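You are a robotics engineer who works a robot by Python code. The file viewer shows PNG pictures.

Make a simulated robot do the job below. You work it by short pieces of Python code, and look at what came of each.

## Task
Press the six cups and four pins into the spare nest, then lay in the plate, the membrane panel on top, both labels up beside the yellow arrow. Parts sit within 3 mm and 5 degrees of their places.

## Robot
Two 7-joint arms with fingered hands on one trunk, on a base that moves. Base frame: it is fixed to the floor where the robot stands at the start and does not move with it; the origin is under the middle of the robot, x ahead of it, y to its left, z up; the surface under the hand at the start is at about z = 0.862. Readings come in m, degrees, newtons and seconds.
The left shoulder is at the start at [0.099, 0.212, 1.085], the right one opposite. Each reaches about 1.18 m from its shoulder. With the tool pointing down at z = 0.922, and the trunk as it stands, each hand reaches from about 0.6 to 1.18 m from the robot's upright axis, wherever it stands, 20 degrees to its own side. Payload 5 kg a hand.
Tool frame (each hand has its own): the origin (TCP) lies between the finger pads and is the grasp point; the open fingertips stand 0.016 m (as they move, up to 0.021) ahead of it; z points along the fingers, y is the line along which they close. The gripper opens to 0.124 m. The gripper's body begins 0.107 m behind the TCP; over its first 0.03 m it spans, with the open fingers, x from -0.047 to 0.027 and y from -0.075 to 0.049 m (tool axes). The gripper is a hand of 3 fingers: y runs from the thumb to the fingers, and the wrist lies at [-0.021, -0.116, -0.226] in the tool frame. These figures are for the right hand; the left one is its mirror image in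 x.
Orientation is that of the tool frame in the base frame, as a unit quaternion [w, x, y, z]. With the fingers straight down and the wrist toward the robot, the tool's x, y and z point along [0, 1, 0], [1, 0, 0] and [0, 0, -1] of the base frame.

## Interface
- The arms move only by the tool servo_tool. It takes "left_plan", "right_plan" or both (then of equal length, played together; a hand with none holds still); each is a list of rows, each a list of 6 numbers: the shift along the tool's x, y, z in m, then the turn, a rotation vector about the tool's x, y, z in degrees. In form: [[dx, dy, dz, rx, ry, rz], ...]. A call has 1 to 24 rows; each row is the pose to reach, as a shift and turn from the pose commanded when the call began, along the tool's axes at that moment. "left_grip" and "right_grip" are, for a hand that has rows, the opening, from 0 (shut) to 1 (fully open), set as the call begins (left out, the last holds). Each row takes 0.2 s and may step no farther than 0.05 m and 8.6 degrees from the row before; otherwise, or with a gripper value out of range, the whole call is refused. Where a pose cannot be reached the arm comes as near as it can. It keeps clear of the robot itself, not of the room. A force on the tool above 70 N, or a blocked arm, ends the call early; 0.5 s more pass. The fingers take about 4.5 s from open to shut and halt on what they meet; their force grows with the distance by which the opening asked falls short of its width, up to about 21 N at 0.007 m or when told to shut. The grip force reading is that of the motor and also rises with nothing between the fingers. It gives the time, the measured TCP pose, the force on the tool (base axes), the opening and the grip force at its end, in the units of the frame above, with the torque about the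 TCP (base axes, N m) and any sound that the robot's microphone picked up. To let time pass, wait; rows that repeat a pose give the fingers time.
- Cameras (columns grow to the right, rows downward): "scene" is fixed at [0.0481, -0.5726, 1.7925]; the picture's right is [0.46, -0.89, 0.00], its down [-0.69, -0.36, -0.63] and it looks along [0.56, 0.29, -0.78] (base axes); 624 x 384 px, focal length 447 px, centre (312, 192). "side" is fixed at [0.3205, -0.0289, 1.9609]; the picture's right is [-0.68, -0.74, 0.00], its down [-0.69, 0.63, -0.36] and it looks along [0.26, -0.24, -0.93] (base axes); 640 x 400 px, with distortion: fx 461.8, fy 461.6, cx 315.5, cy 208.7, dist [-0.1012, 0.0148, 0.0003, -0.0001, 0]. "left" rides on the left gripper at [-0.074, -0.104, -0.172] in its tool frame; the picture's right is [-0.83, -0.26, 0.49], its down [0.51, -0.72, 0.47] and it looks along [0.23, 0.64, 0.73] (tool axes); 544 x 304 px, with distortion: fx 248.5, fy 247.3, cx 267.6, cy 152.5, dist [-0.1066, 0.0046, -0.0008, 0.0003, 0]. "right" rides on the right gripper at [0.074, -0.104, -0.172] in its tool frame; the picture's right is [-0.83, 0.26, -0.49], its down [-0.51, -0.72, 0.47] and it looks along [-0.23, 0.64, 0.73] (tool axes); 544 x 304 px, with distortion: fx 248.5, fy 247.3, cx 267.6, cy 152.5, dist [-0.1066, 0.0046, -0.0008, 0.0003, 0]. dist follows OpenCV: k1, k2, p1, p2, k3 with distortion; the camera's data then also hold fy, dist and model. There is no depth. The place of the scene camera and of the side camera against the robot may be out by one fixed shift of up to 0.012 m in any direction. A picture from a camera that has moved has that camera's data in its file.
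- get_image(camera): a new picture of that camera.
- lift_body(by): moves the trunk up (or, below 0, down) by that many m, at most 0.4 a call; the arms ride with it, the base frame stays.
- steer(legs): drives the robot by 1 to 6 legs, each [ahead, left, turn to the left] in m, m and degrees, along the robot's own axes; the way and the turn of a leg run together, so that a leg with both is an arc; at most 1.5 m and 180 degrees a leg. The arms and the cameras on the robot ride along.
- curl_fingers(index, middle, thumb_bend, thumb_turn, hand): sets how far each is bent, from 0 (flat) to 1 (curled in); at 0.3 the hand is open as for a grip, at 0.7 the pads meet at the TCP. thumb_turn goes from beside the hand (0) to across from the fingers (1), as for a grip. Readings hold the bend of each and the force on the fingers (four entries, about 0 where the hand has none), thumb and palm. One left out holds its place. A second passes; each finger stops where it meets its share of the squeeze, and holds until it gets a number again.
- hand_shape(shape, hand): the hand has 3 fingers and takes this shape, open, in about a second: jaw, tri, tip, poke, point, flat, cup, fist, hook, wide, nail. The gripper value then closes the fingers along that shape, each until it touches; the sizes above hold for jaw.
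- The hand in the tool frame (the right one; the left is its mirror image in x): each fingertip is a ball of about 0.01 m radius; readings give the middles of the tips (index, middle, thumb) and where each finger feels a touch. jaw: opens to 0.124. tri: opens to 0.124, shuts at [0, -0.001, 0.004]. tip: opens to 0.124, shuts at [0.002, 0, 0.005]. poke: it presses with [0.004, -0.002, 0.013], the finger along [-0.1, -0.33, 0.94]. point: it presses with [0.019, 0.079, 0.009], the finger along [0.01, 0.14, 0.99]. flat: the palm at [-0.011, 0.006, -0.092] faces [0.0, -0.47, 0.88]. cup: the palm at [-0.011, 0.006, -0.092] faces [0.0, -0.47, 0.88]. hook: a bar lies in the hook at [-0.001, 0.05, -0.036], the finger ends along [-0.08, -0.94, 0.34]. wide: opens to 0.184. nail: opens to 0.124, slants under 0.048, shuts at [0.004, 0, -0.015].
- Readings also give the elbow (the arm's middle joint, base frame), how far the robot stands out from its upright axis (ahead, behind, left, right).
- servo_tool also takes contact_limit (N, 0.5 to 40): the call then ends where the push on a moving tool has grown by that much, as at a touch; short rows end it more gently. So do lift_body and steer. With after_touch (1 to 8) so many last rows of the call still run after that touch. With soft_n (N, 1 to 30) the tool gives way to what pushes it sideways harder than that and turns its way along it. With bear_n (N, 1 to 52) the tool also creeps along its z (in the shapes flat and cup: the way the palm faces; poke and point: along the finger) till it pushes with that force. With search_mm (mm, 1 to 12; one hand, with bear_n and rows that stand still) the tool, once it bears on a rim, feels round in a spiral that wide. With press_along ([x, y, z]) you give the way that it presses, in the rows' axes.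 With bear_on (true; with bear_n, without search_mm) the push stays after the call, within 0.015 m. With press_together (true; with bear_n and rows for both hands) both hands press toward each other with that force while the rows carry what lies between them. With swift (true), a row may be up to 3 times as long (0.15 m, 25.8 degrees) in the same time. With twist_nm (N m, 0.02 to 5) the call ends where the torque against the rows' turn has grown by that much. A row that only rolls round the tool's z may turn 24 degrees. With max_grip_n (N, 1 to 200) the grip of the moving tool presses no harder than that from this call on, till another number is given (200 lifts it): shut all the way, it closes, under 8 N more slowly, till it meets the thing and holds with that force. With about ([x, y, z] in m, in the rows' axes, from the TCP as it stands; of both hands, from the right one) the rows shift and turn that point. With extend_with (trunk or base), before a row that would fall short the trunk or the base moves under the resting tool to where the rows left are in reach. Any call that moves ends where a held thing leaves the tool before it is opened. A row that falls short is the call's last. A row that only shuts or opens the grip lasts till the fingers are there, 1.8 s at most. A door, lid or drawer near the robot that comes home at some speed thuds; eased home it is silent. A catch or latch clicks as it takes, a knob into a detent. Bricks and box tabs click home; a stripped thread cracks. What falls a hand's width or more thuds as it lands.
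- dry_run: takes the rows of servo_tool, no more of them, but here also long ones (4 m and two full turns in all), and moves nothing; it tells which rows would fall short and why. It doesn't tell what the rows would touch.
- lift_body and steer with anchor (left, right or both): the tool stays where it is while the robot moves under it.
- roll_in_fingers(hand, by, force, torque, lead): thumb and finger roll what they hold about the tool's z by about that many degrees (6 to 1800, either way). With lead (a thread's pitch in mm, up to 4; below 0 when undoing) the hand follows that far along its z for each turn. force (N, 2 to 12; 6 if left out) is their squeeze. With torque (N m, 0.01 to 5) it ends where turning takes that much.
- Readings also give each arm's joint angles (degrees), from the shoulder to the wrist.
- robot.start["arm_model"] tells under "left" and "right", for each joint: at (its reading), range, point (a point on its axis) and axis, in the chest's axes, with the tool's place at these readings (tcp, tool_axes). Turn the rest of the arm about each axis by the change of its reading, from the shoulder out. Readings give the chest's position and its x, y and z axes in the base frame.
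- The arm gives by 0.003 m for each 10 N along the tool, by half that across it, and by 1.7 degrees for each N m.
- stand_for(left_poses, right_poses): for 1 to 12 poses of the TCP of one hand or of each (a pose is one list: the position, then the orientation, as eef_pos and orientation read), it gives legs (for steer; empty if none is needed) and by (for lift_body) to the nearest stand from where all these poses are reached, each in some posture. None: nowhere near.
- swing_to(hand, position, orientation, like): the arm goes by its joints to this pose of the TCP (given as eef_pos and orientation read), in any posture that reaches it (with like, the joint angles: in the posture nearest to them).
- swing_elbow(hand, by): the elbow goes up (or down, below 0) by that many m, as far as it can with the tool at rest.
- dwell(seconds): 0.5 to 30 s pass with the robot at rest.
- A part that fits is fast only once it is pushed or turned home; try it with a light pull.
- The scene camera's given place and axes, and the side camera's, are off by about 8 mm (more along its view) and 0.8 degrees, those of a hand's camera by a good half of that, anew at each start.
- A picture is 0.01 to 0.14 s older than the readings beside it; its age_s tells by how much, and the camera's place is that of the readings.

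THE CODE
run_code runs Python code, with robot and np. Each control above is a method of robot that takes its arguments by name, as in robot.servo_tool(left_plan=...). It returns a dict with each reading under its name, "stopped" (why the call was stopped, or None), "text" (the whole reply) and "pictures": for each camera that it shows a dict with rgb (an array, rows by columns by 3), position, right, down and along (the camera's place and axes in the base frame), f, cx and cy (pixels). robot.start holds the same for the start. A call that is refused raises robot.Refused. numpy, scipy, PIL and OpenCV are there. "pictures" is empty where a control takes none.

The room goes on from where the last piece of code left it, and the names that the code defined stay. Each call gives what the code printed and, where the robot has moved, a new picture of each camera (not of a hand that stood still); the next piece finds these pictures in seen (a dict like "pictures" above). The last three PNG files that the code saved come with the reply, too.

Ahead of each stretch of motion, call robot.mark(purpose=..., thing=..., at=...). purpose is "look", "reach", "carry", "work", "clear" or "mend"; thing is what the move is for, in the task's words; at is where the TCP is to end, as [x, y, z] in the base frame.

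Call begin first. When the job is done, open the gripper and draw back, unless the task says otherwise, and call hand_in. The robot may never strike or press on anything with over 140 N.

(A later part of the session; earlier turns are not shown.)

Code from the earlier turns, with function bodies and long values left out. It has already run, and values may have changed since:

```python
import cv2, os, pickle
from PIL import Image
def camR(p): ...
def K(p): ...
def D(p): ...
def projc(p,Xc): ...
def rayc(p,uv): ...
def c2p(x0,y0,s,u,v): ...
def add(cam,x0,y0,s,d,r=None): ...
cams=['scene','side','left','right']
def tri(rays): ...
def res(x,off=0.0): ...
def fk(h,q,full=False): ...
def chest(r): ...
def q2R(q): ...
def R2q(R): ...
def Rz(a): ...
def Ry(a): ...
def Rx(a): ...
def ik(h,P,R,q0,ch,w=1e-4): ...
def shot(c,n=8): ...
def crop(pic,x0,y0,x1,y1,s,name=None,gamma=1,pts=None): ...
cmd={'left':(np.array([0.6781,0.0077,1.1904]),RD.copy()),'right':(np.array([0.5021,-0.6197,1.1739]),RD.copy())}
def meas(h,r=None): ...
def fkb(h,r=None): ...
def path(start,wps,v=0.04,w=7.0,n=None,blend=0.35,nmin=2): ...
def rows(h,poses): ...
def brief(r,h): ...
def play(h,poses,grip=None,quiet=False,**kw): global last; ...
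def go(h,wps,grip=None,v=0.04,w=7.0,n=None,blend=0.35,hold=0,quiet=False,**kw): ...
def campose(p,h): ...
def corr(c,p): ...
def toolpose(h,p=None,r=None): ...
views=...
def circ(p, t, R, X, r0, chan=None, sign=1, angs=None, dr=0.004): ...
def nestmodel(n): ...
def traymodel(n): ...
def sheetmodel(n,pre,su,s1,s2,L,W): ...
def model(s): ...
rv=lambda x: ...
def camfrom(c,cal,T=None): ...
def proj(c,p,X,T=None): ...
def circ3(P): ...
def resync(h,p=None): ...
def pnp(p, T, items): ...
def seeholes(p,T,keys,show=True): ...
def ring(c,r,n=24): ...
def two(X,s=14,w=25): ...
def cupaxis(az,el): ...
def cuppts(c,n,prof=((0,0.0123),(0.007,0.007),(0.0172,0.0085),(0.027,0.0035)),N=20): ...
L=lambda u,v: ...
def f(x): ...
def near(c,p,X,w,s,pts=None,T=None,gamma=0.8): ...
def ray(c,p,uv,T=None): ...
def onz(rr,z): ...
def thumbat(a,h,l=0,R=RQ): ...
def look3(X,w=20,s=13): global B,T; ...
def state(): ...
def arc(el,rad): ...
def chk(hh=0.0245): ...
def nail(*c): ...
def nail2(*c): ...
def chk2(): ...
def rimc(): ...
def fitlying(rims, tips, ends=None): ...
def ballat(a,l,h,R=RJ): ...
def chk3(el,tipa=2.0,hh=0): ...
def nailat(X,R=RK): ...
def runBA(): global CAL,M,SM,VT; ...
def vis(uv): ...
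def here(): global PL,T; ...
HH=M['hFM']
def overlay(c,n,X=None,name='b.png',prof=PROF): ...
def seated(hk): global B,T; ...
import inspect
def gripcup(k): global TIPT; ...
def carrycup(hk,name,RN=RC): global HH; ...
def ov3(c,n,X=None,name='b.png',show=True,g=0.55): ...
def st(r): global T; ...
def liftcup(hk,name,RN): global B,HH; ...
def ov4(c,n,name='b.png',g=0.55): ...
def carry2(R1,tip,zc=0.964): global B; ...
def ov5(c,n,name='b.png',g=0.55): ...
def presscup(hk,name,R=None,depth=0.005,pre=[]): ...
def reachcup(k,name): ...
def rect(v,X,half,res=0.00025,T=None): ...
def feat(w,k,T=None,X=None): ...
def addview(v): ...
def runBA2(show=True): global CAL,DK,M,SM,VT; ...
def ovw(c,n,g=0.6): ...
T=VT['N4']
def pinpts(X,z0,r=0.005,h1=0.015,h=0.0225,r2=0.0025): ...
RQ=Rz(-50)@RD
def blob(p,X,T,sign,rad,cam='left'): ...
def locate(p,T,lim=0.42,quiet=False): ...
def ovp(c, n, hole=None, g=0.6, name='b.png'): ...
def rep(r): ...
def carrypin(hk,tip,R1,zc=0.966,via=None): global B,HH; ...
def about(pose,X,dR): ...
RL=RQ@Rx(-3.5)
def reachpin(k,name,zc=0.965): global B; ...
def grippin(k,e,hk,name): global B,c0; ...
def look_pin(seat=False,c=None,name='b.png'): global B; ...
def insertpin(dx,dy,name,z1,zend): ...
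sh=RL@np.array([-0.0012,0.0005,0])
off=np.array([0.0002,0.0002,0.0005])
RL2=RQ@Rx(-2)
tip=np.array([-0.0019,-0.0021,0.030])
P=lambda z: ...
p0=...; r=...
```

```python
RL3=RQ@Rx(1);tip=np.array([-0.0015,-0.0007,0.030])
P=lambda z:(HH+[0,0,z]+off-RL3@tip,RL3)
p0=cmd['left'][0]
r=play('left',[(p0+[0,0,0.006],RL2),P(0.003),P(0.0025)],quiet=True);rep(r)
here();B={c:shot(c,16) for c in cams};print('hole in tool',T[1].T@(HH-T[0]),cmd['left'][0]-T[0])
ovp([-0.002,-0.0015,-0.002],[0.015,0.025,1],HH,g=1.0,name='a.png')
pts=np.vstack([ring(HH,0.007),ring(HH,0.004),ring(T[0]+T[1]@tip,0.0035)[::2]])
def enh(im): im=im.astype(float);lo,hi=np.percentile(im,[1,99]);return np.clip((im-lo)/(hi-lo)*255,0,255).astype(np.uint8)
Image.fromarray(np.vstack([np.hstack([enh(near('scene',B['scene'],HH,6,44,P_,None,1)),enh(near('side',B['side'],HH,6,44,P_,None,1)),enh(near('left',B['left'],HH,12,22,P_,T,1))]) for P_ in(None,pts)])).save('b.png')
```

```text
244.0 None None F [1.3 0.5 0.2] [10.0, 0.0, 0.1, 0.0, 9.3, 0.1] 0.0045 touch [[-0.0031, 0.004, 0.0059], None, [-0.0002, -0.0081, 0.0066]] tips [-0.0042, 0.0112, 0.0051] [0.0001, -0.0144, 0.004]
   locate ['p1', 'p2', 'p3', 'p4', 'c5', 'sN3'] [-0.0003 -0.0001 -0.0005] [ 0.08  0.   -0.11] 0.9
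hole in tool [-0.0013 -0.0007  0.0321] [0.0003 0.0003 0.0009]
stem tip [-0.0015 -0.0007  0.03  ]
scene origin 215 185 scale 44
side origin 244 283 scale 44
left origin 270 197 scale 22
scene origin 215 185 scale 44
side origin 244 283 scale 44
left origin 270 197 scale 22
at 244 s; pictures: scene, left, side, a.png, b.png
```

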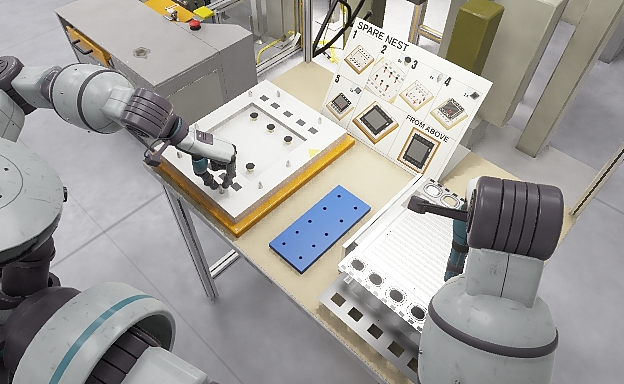

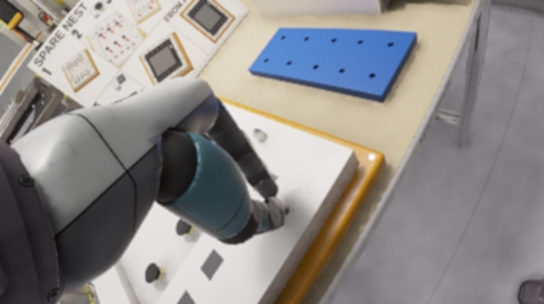

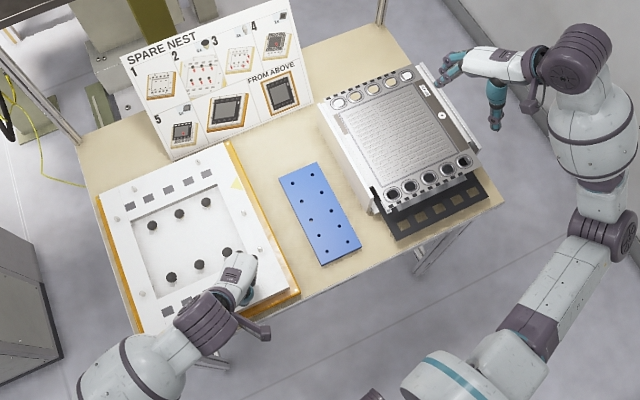

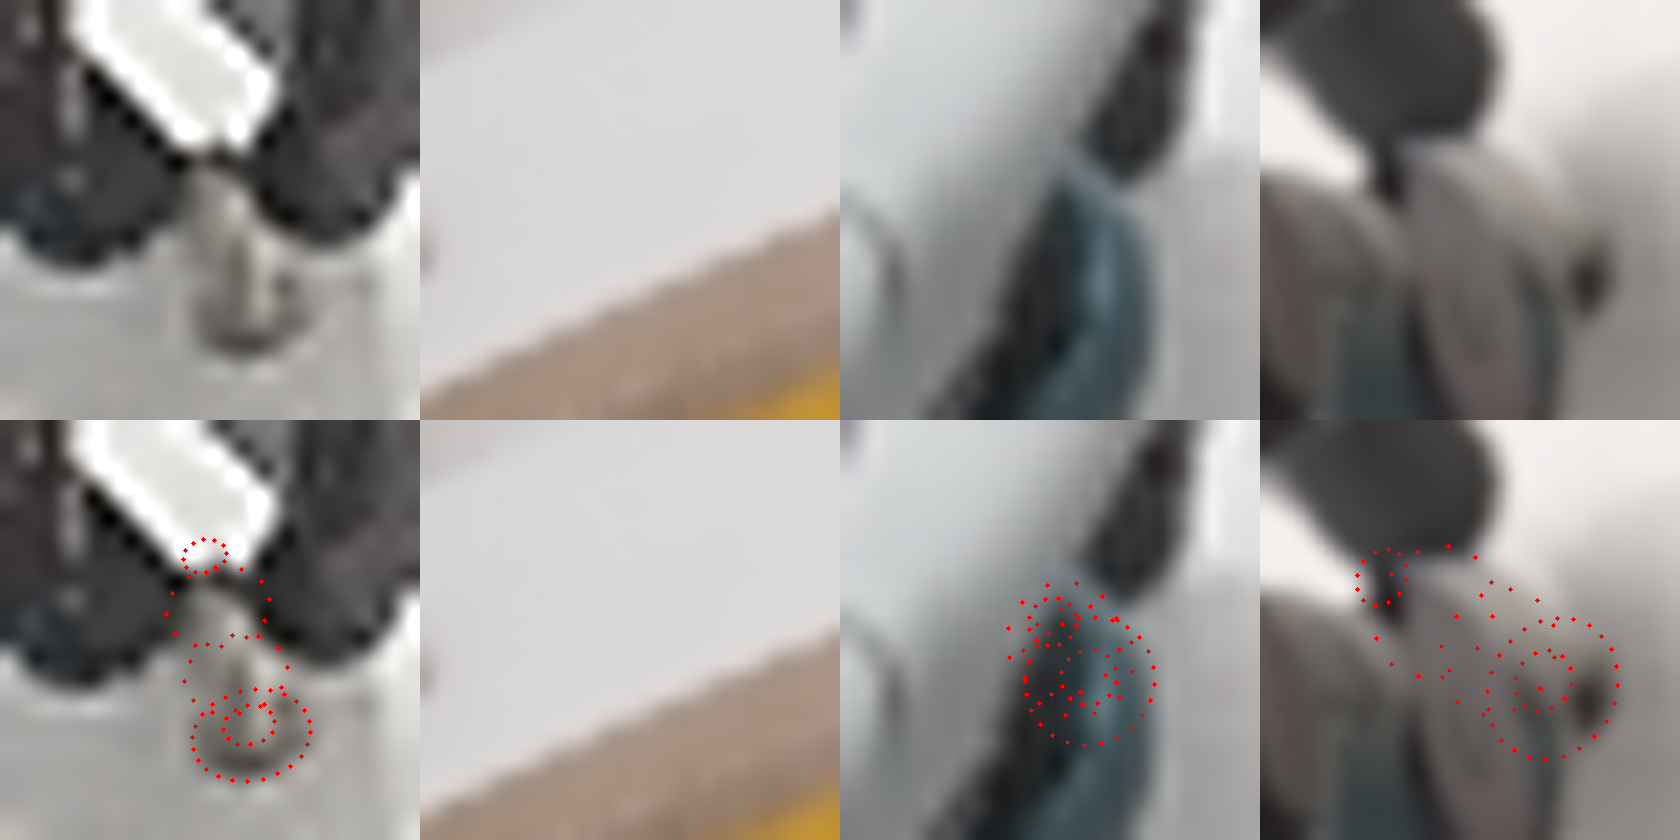

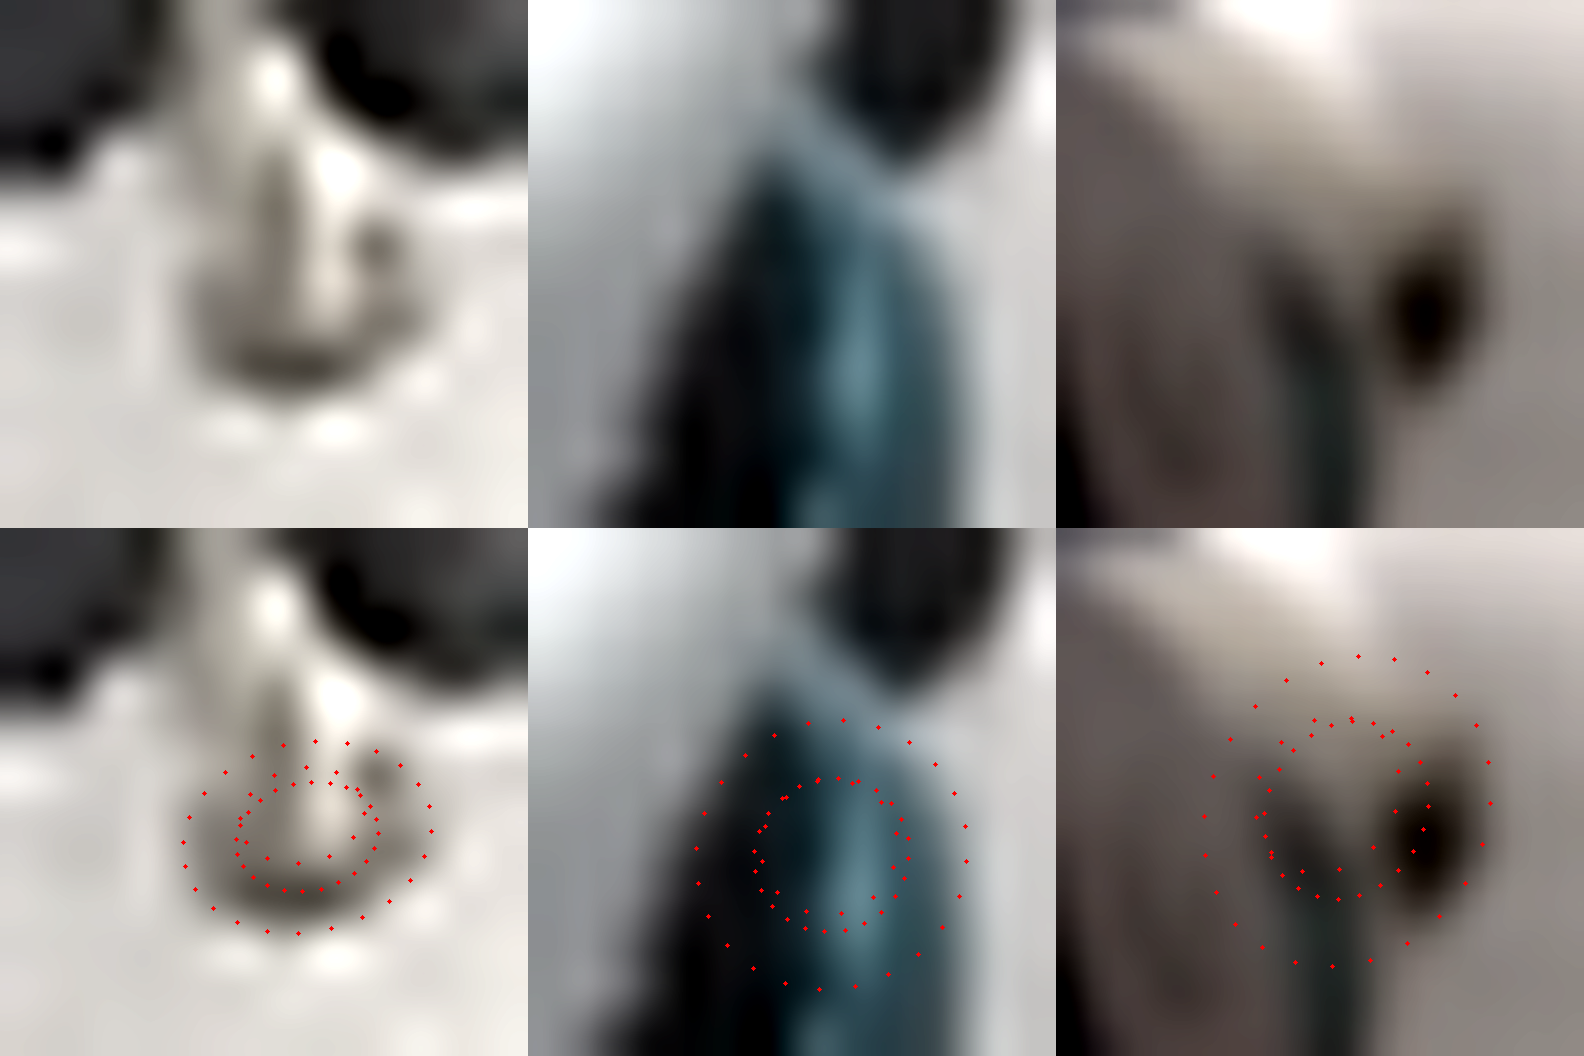

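```python
r=play('left',[P(0.0005),P(-0.0015),P(-0.004)],quiet=True);rep(r)
look_pin(False,[-0.002,-0.001,-0.002],'a.png')
if (T[1].T@(HH-T[0]))[2]<0.0279 and r['left_force'][2]<5.5:
    robot.mark(purpose='work',thing='pin 4',at=[float(v) for v in HH+[0,0,0.018]])
    p0=cmd['left'][0]+np.r_[np.array(r['left_force'][:2])*0.0003,0]
    r=play('left',[(p0-[0,0,z],RL3) for z in(0.002,0.005,0.009,0.0125,0.014)],grip=0,max_grip_n=16,quiet=True);rep(r)
    look_pin(True)
```

```text
244.8 None None F [ 0.9 -0.1 -7.1] [11.0, 0.0, 0.0, 0.0, 11.6, 0.0] 0.0045 touch [[-0.0029, 0.0048, 0.0064], None, [-0.0007, -0.0069, 0.0055]] tips [-0.0037, 0.0116, 0.005] [0.0001, -0.0144, 0.004]
   locate ['p1', 'p2', 'p3', 'p4', 'c5', 'sN3'] [ 0.0005 -0.0003 -0.0002] [ 0.18 -0.01 -0.14] 0.4
hole in tool [-0.0015 -0.0005  0.0292] [ 0.0003  0.     -0.0027]
stem tip [-0.002  -0.0005  0.03  ]
at 245 s; pictures: scene, left, side, a.png
```

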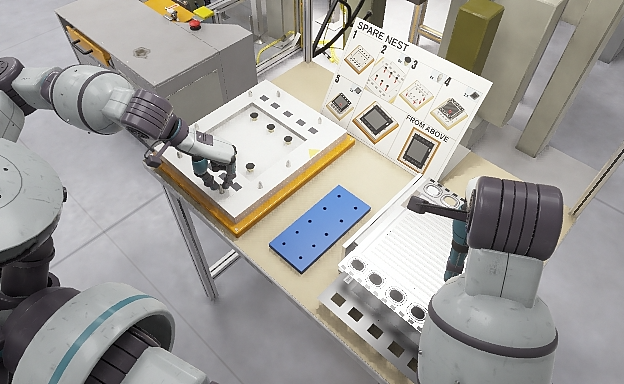

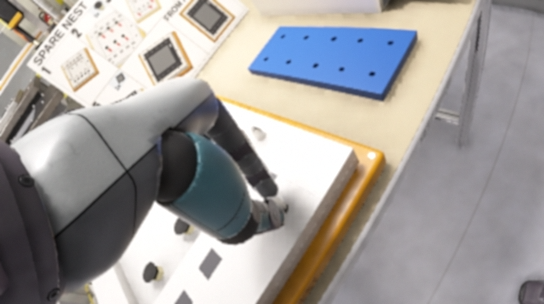

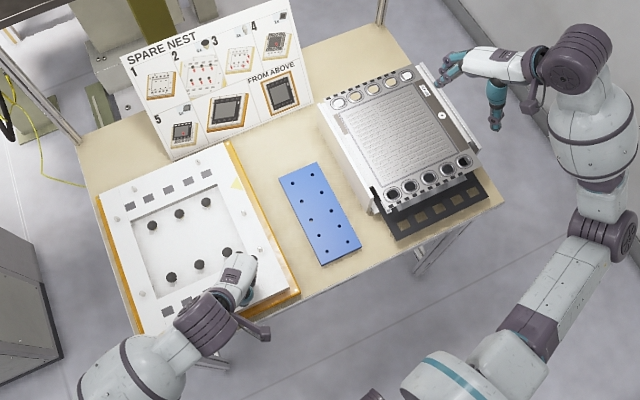

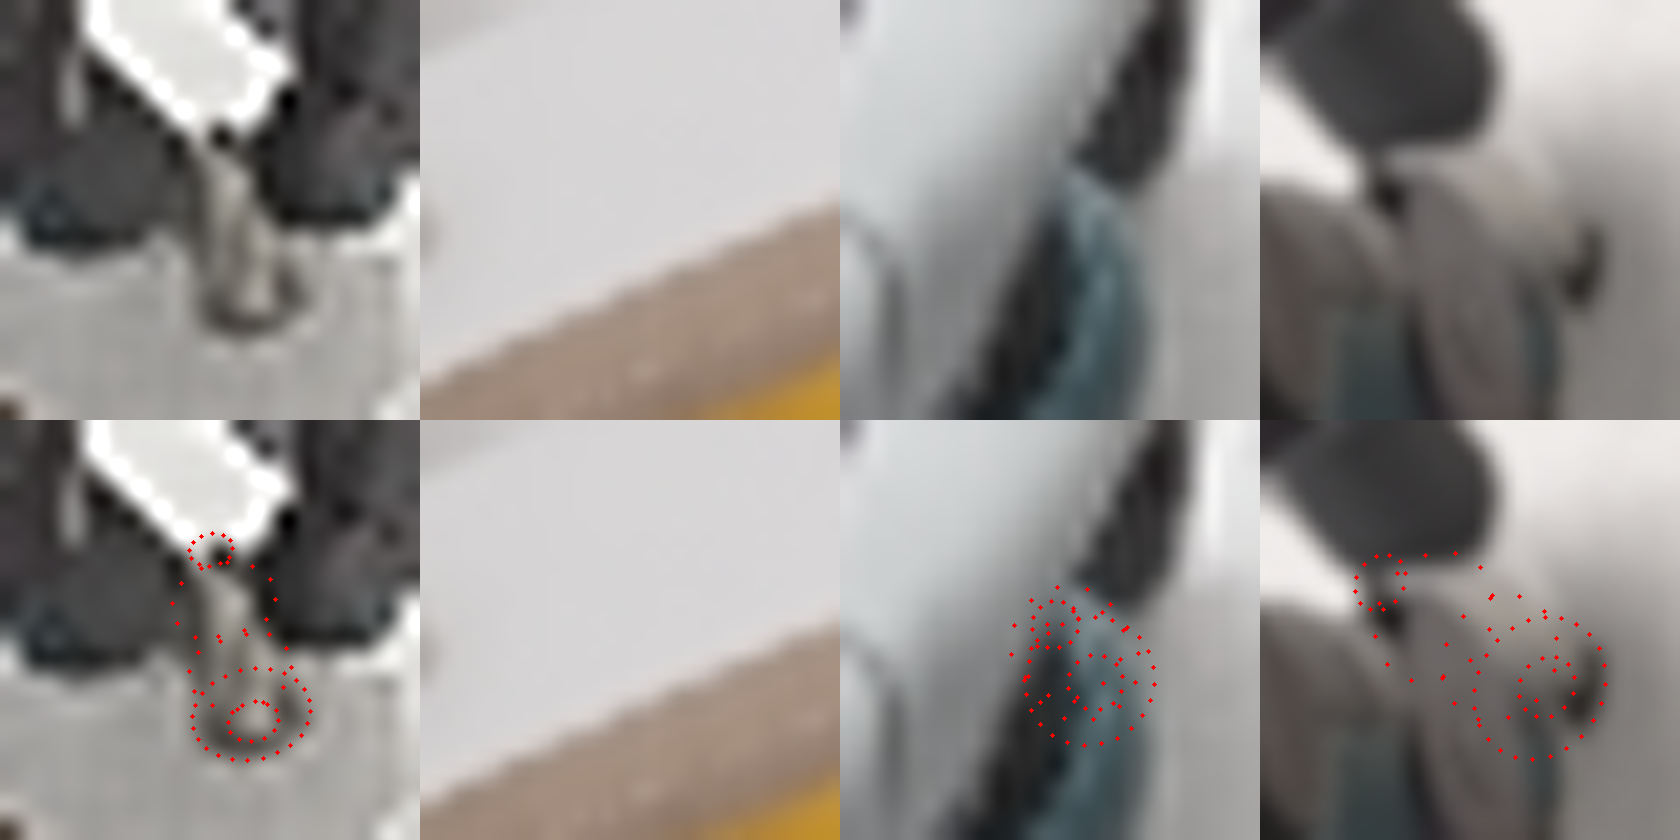

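```python
def tap(xy,R,lift):
    p0=cmd['left'][0];h=T[1].T@(HH-T[0])
    p1=p0+R@np.r_[h[:2]-xy,0]+[0,0,lift]
    r=play('left',[(p0+[0,0,lift],R),(p1,R)],quiet=True);here();h=T[1].T@(HH-T[0]);print(' hover',h)
    p2=p1+R@np.r_[(h[:2]-xy)*0.8,0];dz=h[2]-0.027
    r=play('left',[(p2,R),(p2-[0,0,dz/2],R),(p2-[0,0,dz],R)],quiet=True);rep(r);here();h=T[1].T@(HH-T[0]);print(' down',h)
    return r,(h[2]<0.0283 and r['left_force'][2]<3.8)
lift=0.0052
for xy in[(-0.0024,-0.0007),(-0.0011,-0.0014)]:
    r,ok=tap(np.array(xy),RL3,lift);lift=0.004
    if ok: break
look_pin(False,[-0.002,-0.001,-0.002],'a.png')
if ok:
    robot.mark(purpose='work',thing='pin 4',at=[float(v) for v in HH+[0,0,0.018]])
    p0=cmd['left'][0]+np.r_[np.array(r['left_force'][:2])*0.0003,0]
    r=play('left',[(p0-[0,0,z],RL3) for z in(0.002,0.005,0.009,0.013,0.015)],grip=0,max_grip_n=16,quiet=True);rep(r)
    look_pin(True)
```

```text
locate ['p1', 'p2', 'p3', 'p4', 'c5', 'sN3'] [ 0.      0.     -0.0006] [ 0.15 -0.   -0.1 ] 0.7
 hover [-0.0024 -0.0006  0.0306]
246.2 None None F [ 0.9  0.2 -5.2] [9.7, 0.1, 0.1, 0.0, 10.4, 0.0] 0.0042 touch [[-0.0031, 0.0049, 0.0067], None, [-0.0011, -0.0076, 0.0058]] tips [-0.0036, 0.0124, 0.0058] [-0.0003, -0.0161, 0.0037]
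   locate ['p1', 'p2', 'p3', 'p4', 'c5', 'sN3'] [-0.      0.0003 -0.0003] [ 0.15 -0.   -0.1 ] 0.7
 down [-0.0022 -0.0014  0.0301]
   locate ['p1', 'p2', 'p3', 'p4', 'c5', 'sN3'] [ 0.0001  0.0004 -0.0004] [ 0.22 -0.01 -0.06] 0.5
 hover [-0.0006 -0.0021  0.0316]
247.8 None None F [-0.1  0.7 -5.9] [10.6, 0.0, 0.0, 0.0, 9.7, 0.0] 0.0047 touch [[-0.002, 0.005, 0.0064], None, [-0.0009, -0.0068, 0.0059]] tips [-0.0036, 0.0124, 0.0058] [-0.0001, -0.0144, 0.0029]
   locate ['p1', 'p2', 'p3', 'p4', 'c5'] [-0.0007  0.0002 -0.0011] [ 0.05  0.01 -0.06] 0.6
 down [-0.0016  0.      0.0291]
   locate ['p1', 'p2', 'p3', 'p4', 'c5'] [-0.0007  0.0002 -0.0011] [ 0.05  0.01 -0.06] 0.6
hole in tool [-0.0016  0.0001  0.0292] [ 0.0006 -0.0002 -0.0016]
stem tip [-0.0019 -0.0005  0.03  ]
at 248 s; pictures: scene, side, a.png
```

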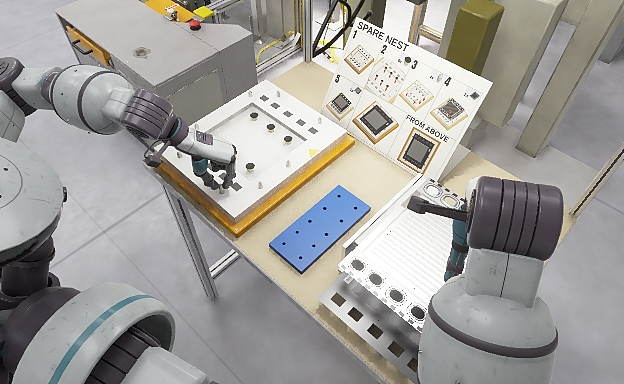

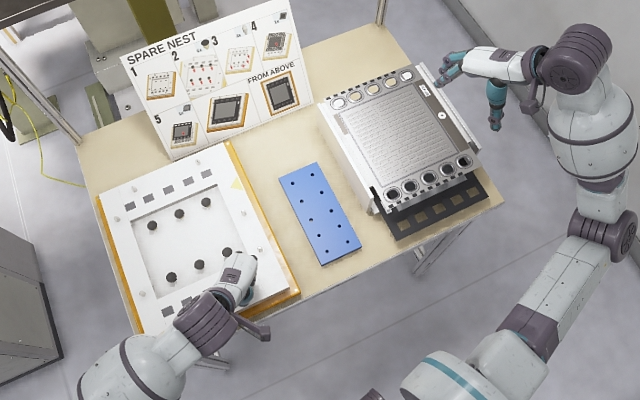

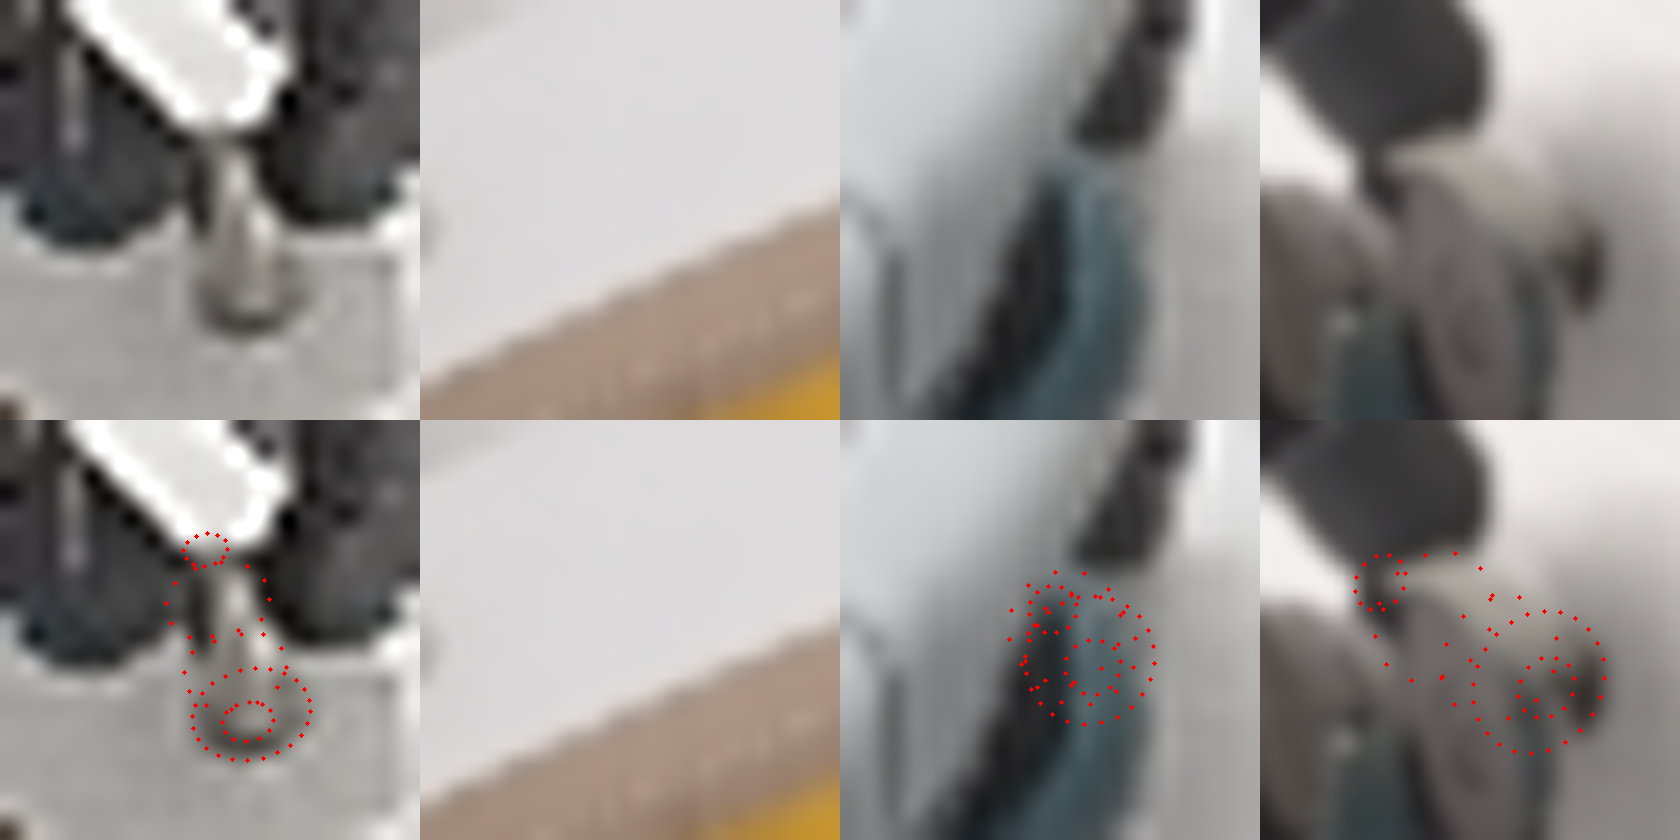

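```python
B={c:shot(c,24) for c in cams}
def win(p,lo=40,hi=235,pts=None,TT=None):
    im=p['f32'][186:222,258:294];g=cv2.GaussianBlur(im,(0,0),1.2);im=im+1.2*(im-g)
    im=cv2.resize(np.clip((im-lo)/(hi-lo)*255,0,255).astype(np.uint8),None,fx=22,fy=22,interpolation=cv2.INTER_CUBIC)
    if pts is not None:
        for u,v in proj('left',p,pts,TT): cv2.circle(im,(int((u-258+.5)*22),int((v-186+.5)*22)),2,(255,0,0),-1)
    return im
PP2=((0,0.0025),(0.0095,0.006),(0.0212,0.006),(0.031,0.0035))
def ptsfor(TT,c,n,H): n=np.array(n)/np.linalg.norm(n);return np.vstack([cuppts(TT[0]+TT[1]@np.array(c),-TT[1]@n,PP2,24),ring(H,0.007),ring(H,0.004)])
T6=locate(views['N6']['p'],views['N6']['T'])
Image.fromarray(np.vstack([np.hstack([win(views['N6']['p']),win(B['left'])]),np.hstack([win(views['N6']['p'],pts=ptsfor(T6,[-0.002,0.001,-0.002],[-0.01,-0.11,1],M['pNL']),TT=T6),win(B['left'],pts=ptsfor(T,[-0.0018,-0.001,-0.002],[0.0,0.01,1],HH),TT=T)])])).save('a.png')
```

```text
locate ['pNR', 'sN3', 'sN4', 'sN5'] [ 0.0001  0.0001 -0.0003] [ 0.   -0.01  0.03] 0.6
at 248 s; pictures: a.png
```

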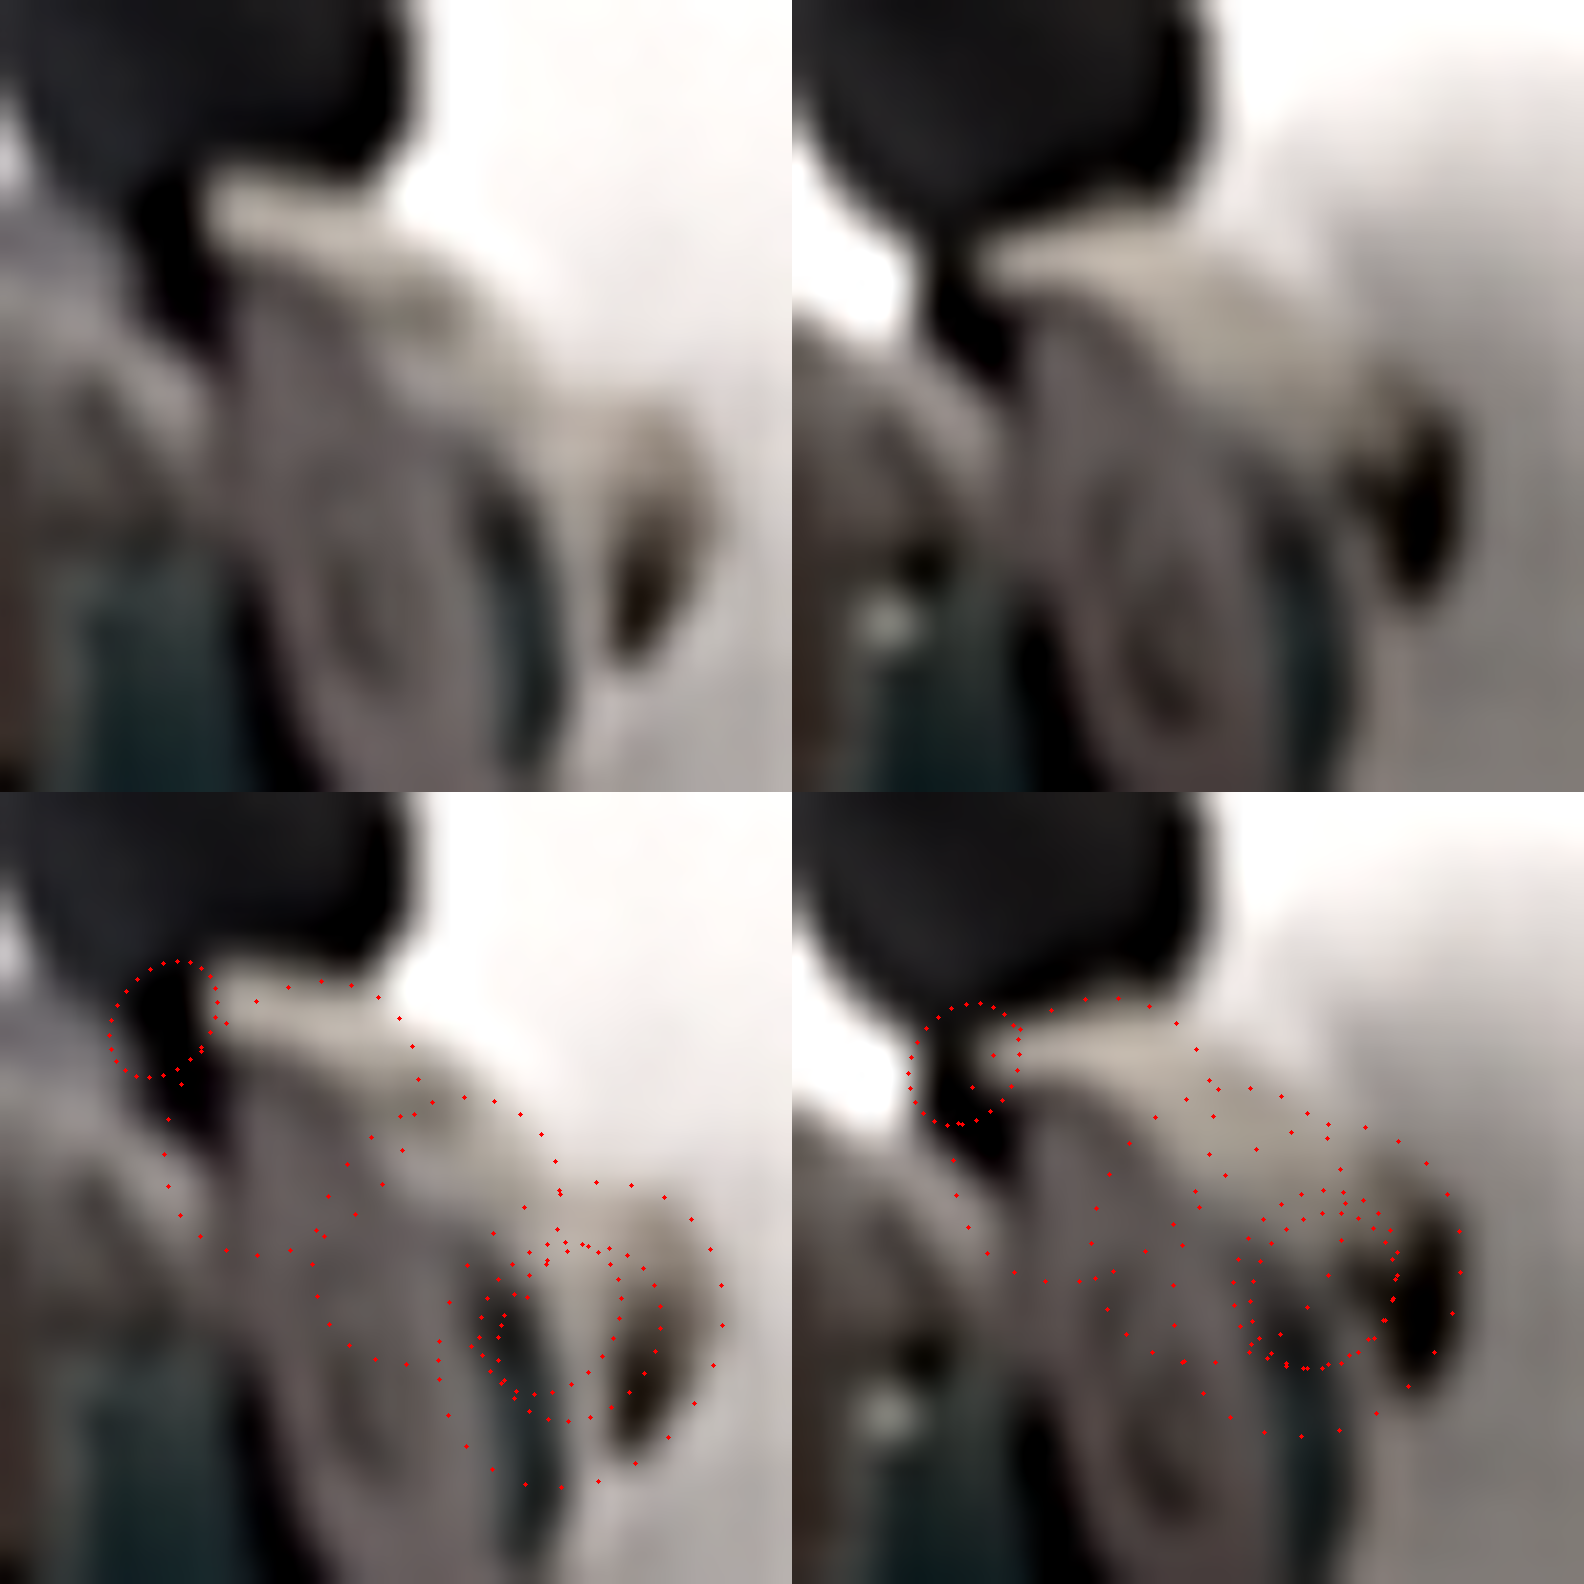

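```python
src=inspect.getsource(feat).replace('.max()>0.14','.max()>0.22');exec(src)
RL4=RQ@Rx(4);tip=np.array([-0.0028,0.0009,0.030]);off=np.array([0.0003,0.0002,0.0006])
P=lambda z:(HH+[0,0,z]+off-RL4@tip,RL4)
p0=cmd['left'][0]
r=play('left',[(p0+[0,0,0.005],RL3),P(0.002),P(0.0012)],quiet=True);rep(r)
here();B={c:shot(c,16) for c in cams};print('hole in tool',T[1].T@(HH-T[0]),cmd['left'][0]-T[0])
ovp([-0.0016,-0.0015,-0.002],[-0.04,0.075,1],HH,g=1.0,name='b.png')
Image.fromarray(np.hstack([win(B['left']),win(B['left'],pts=ptsfor(T,[-0.0016,-0.0015,-0.0015],[-0.04,0.075,1],HH),TT=T)])).save('a.png')
```

```text
248.8 None None F [-0.4  0.   0.6] [8.9, 0.1, 0.0, 0.0, 8.1, 0.0] 0.0047 touch [[-0.0019, 0.0057, 0.0063], None, [-0.0011, -0.0071, 0.0067]] tips [-0.0036, 0.0124, 0.0058] [-0.0001, -0.0144, 0.0029]
   locate ['p1', 'p2', 'p3', 'p4', 'c5'] [-0.0008  0.0002 -0.0013] [ 0.05  0.01 -0.05] 0.6
hole in tool [-0.0032  0.0021  0.0312] [ 0.0008 -0.001   0.0005]
stem tip [-0.0029  0.0009  0.0299]
at 249 s; pictures: scene, left, side, b.png, a.png
```

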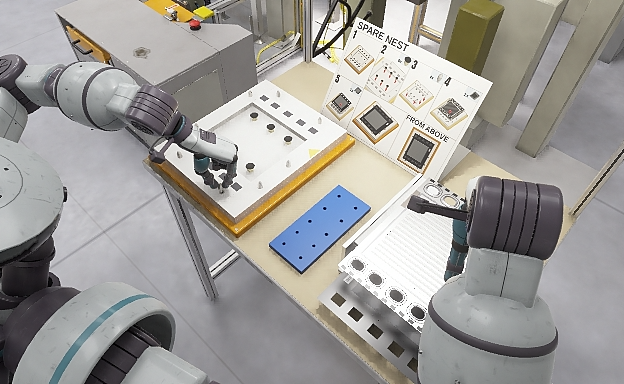

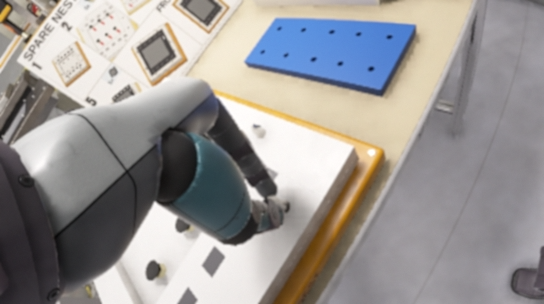

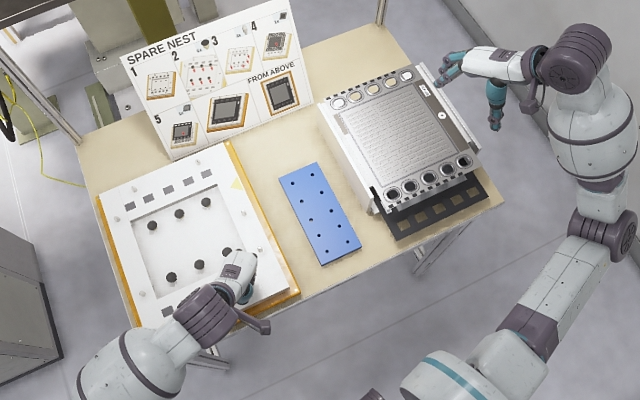

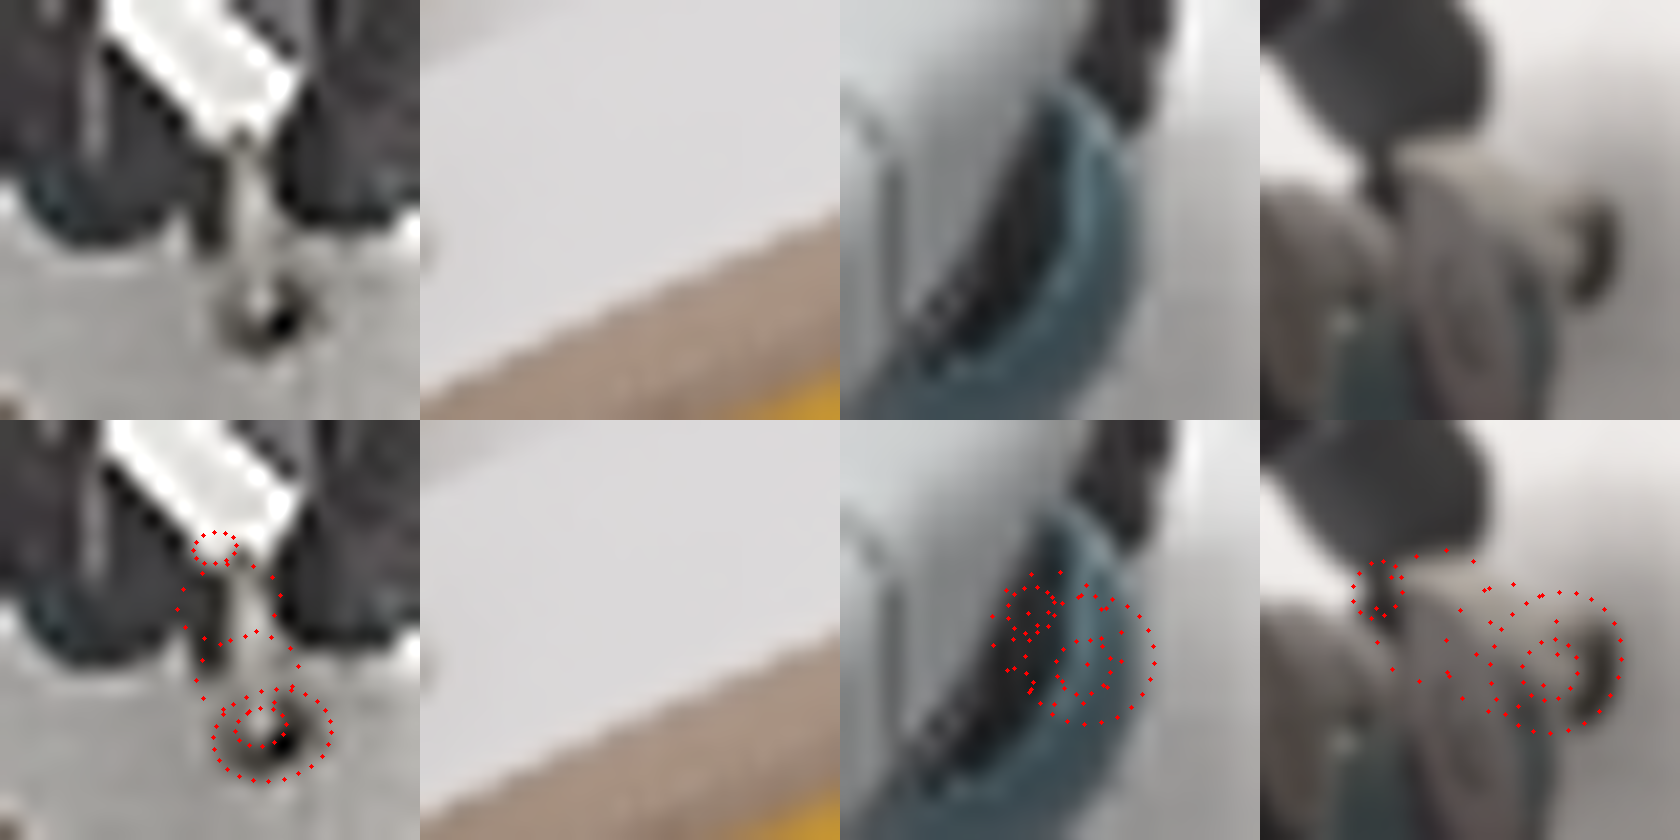

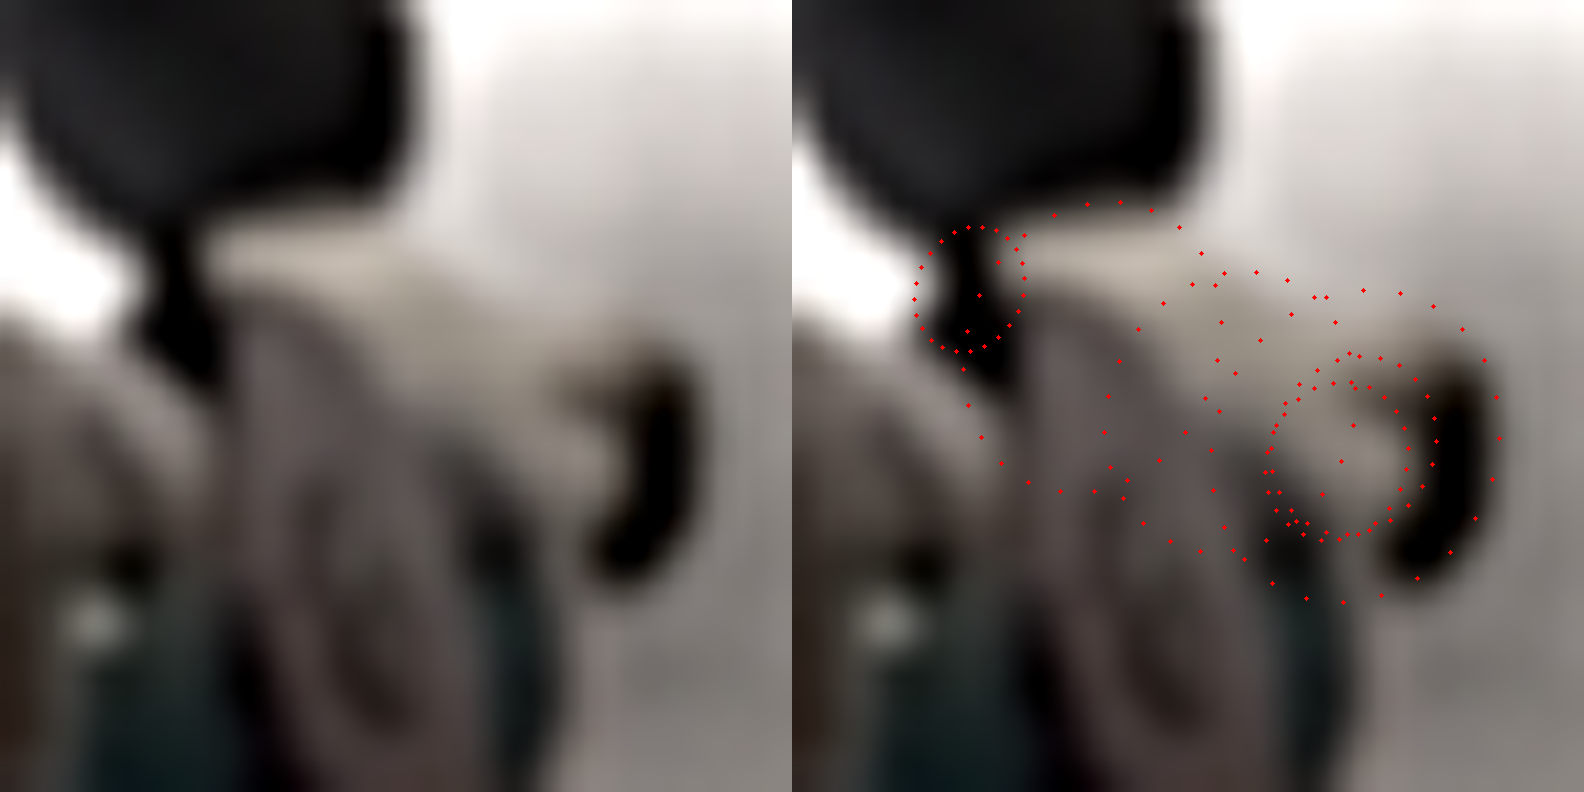

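```python
p0=cmd['left'][0]+RL4@np.array([0.0002,0.0016,0])
r=play('left',[(p0,RL4)],quiet=True)
here();B={c:shot(c,16) for c in cams};h=T[1].T@(HH-T[0]);print('hole in tool',h,cmd['left'][0]-T[0])
ovp([-0.0016,-0.0015,-0.002],[-0.044,0.044,1],HH,g=1.0,name='b.png')
Image.fromarray(np.hstack([win(B['left']),win(B['left'],pts=ptsfor(T,[-0.0016,-0.0015,-0.0015],[-0.045,0.045,1],HH),TT=T)])).save('a.png')
```

```text
locate ['p1', 'p2', 'p3', 'p4', 'c5'] [-0.0007  0.0001 -0.0006] [ 0.03  0.   -0.05] 0.5
hole in tool [-0.0026 -0.0005  0.0315] [0.0007 0.0004 0.0003]
stem tip [-0.003  -0.0001  0.0299]
at 249 s; pictures: scene, side, b.png, a.png
```

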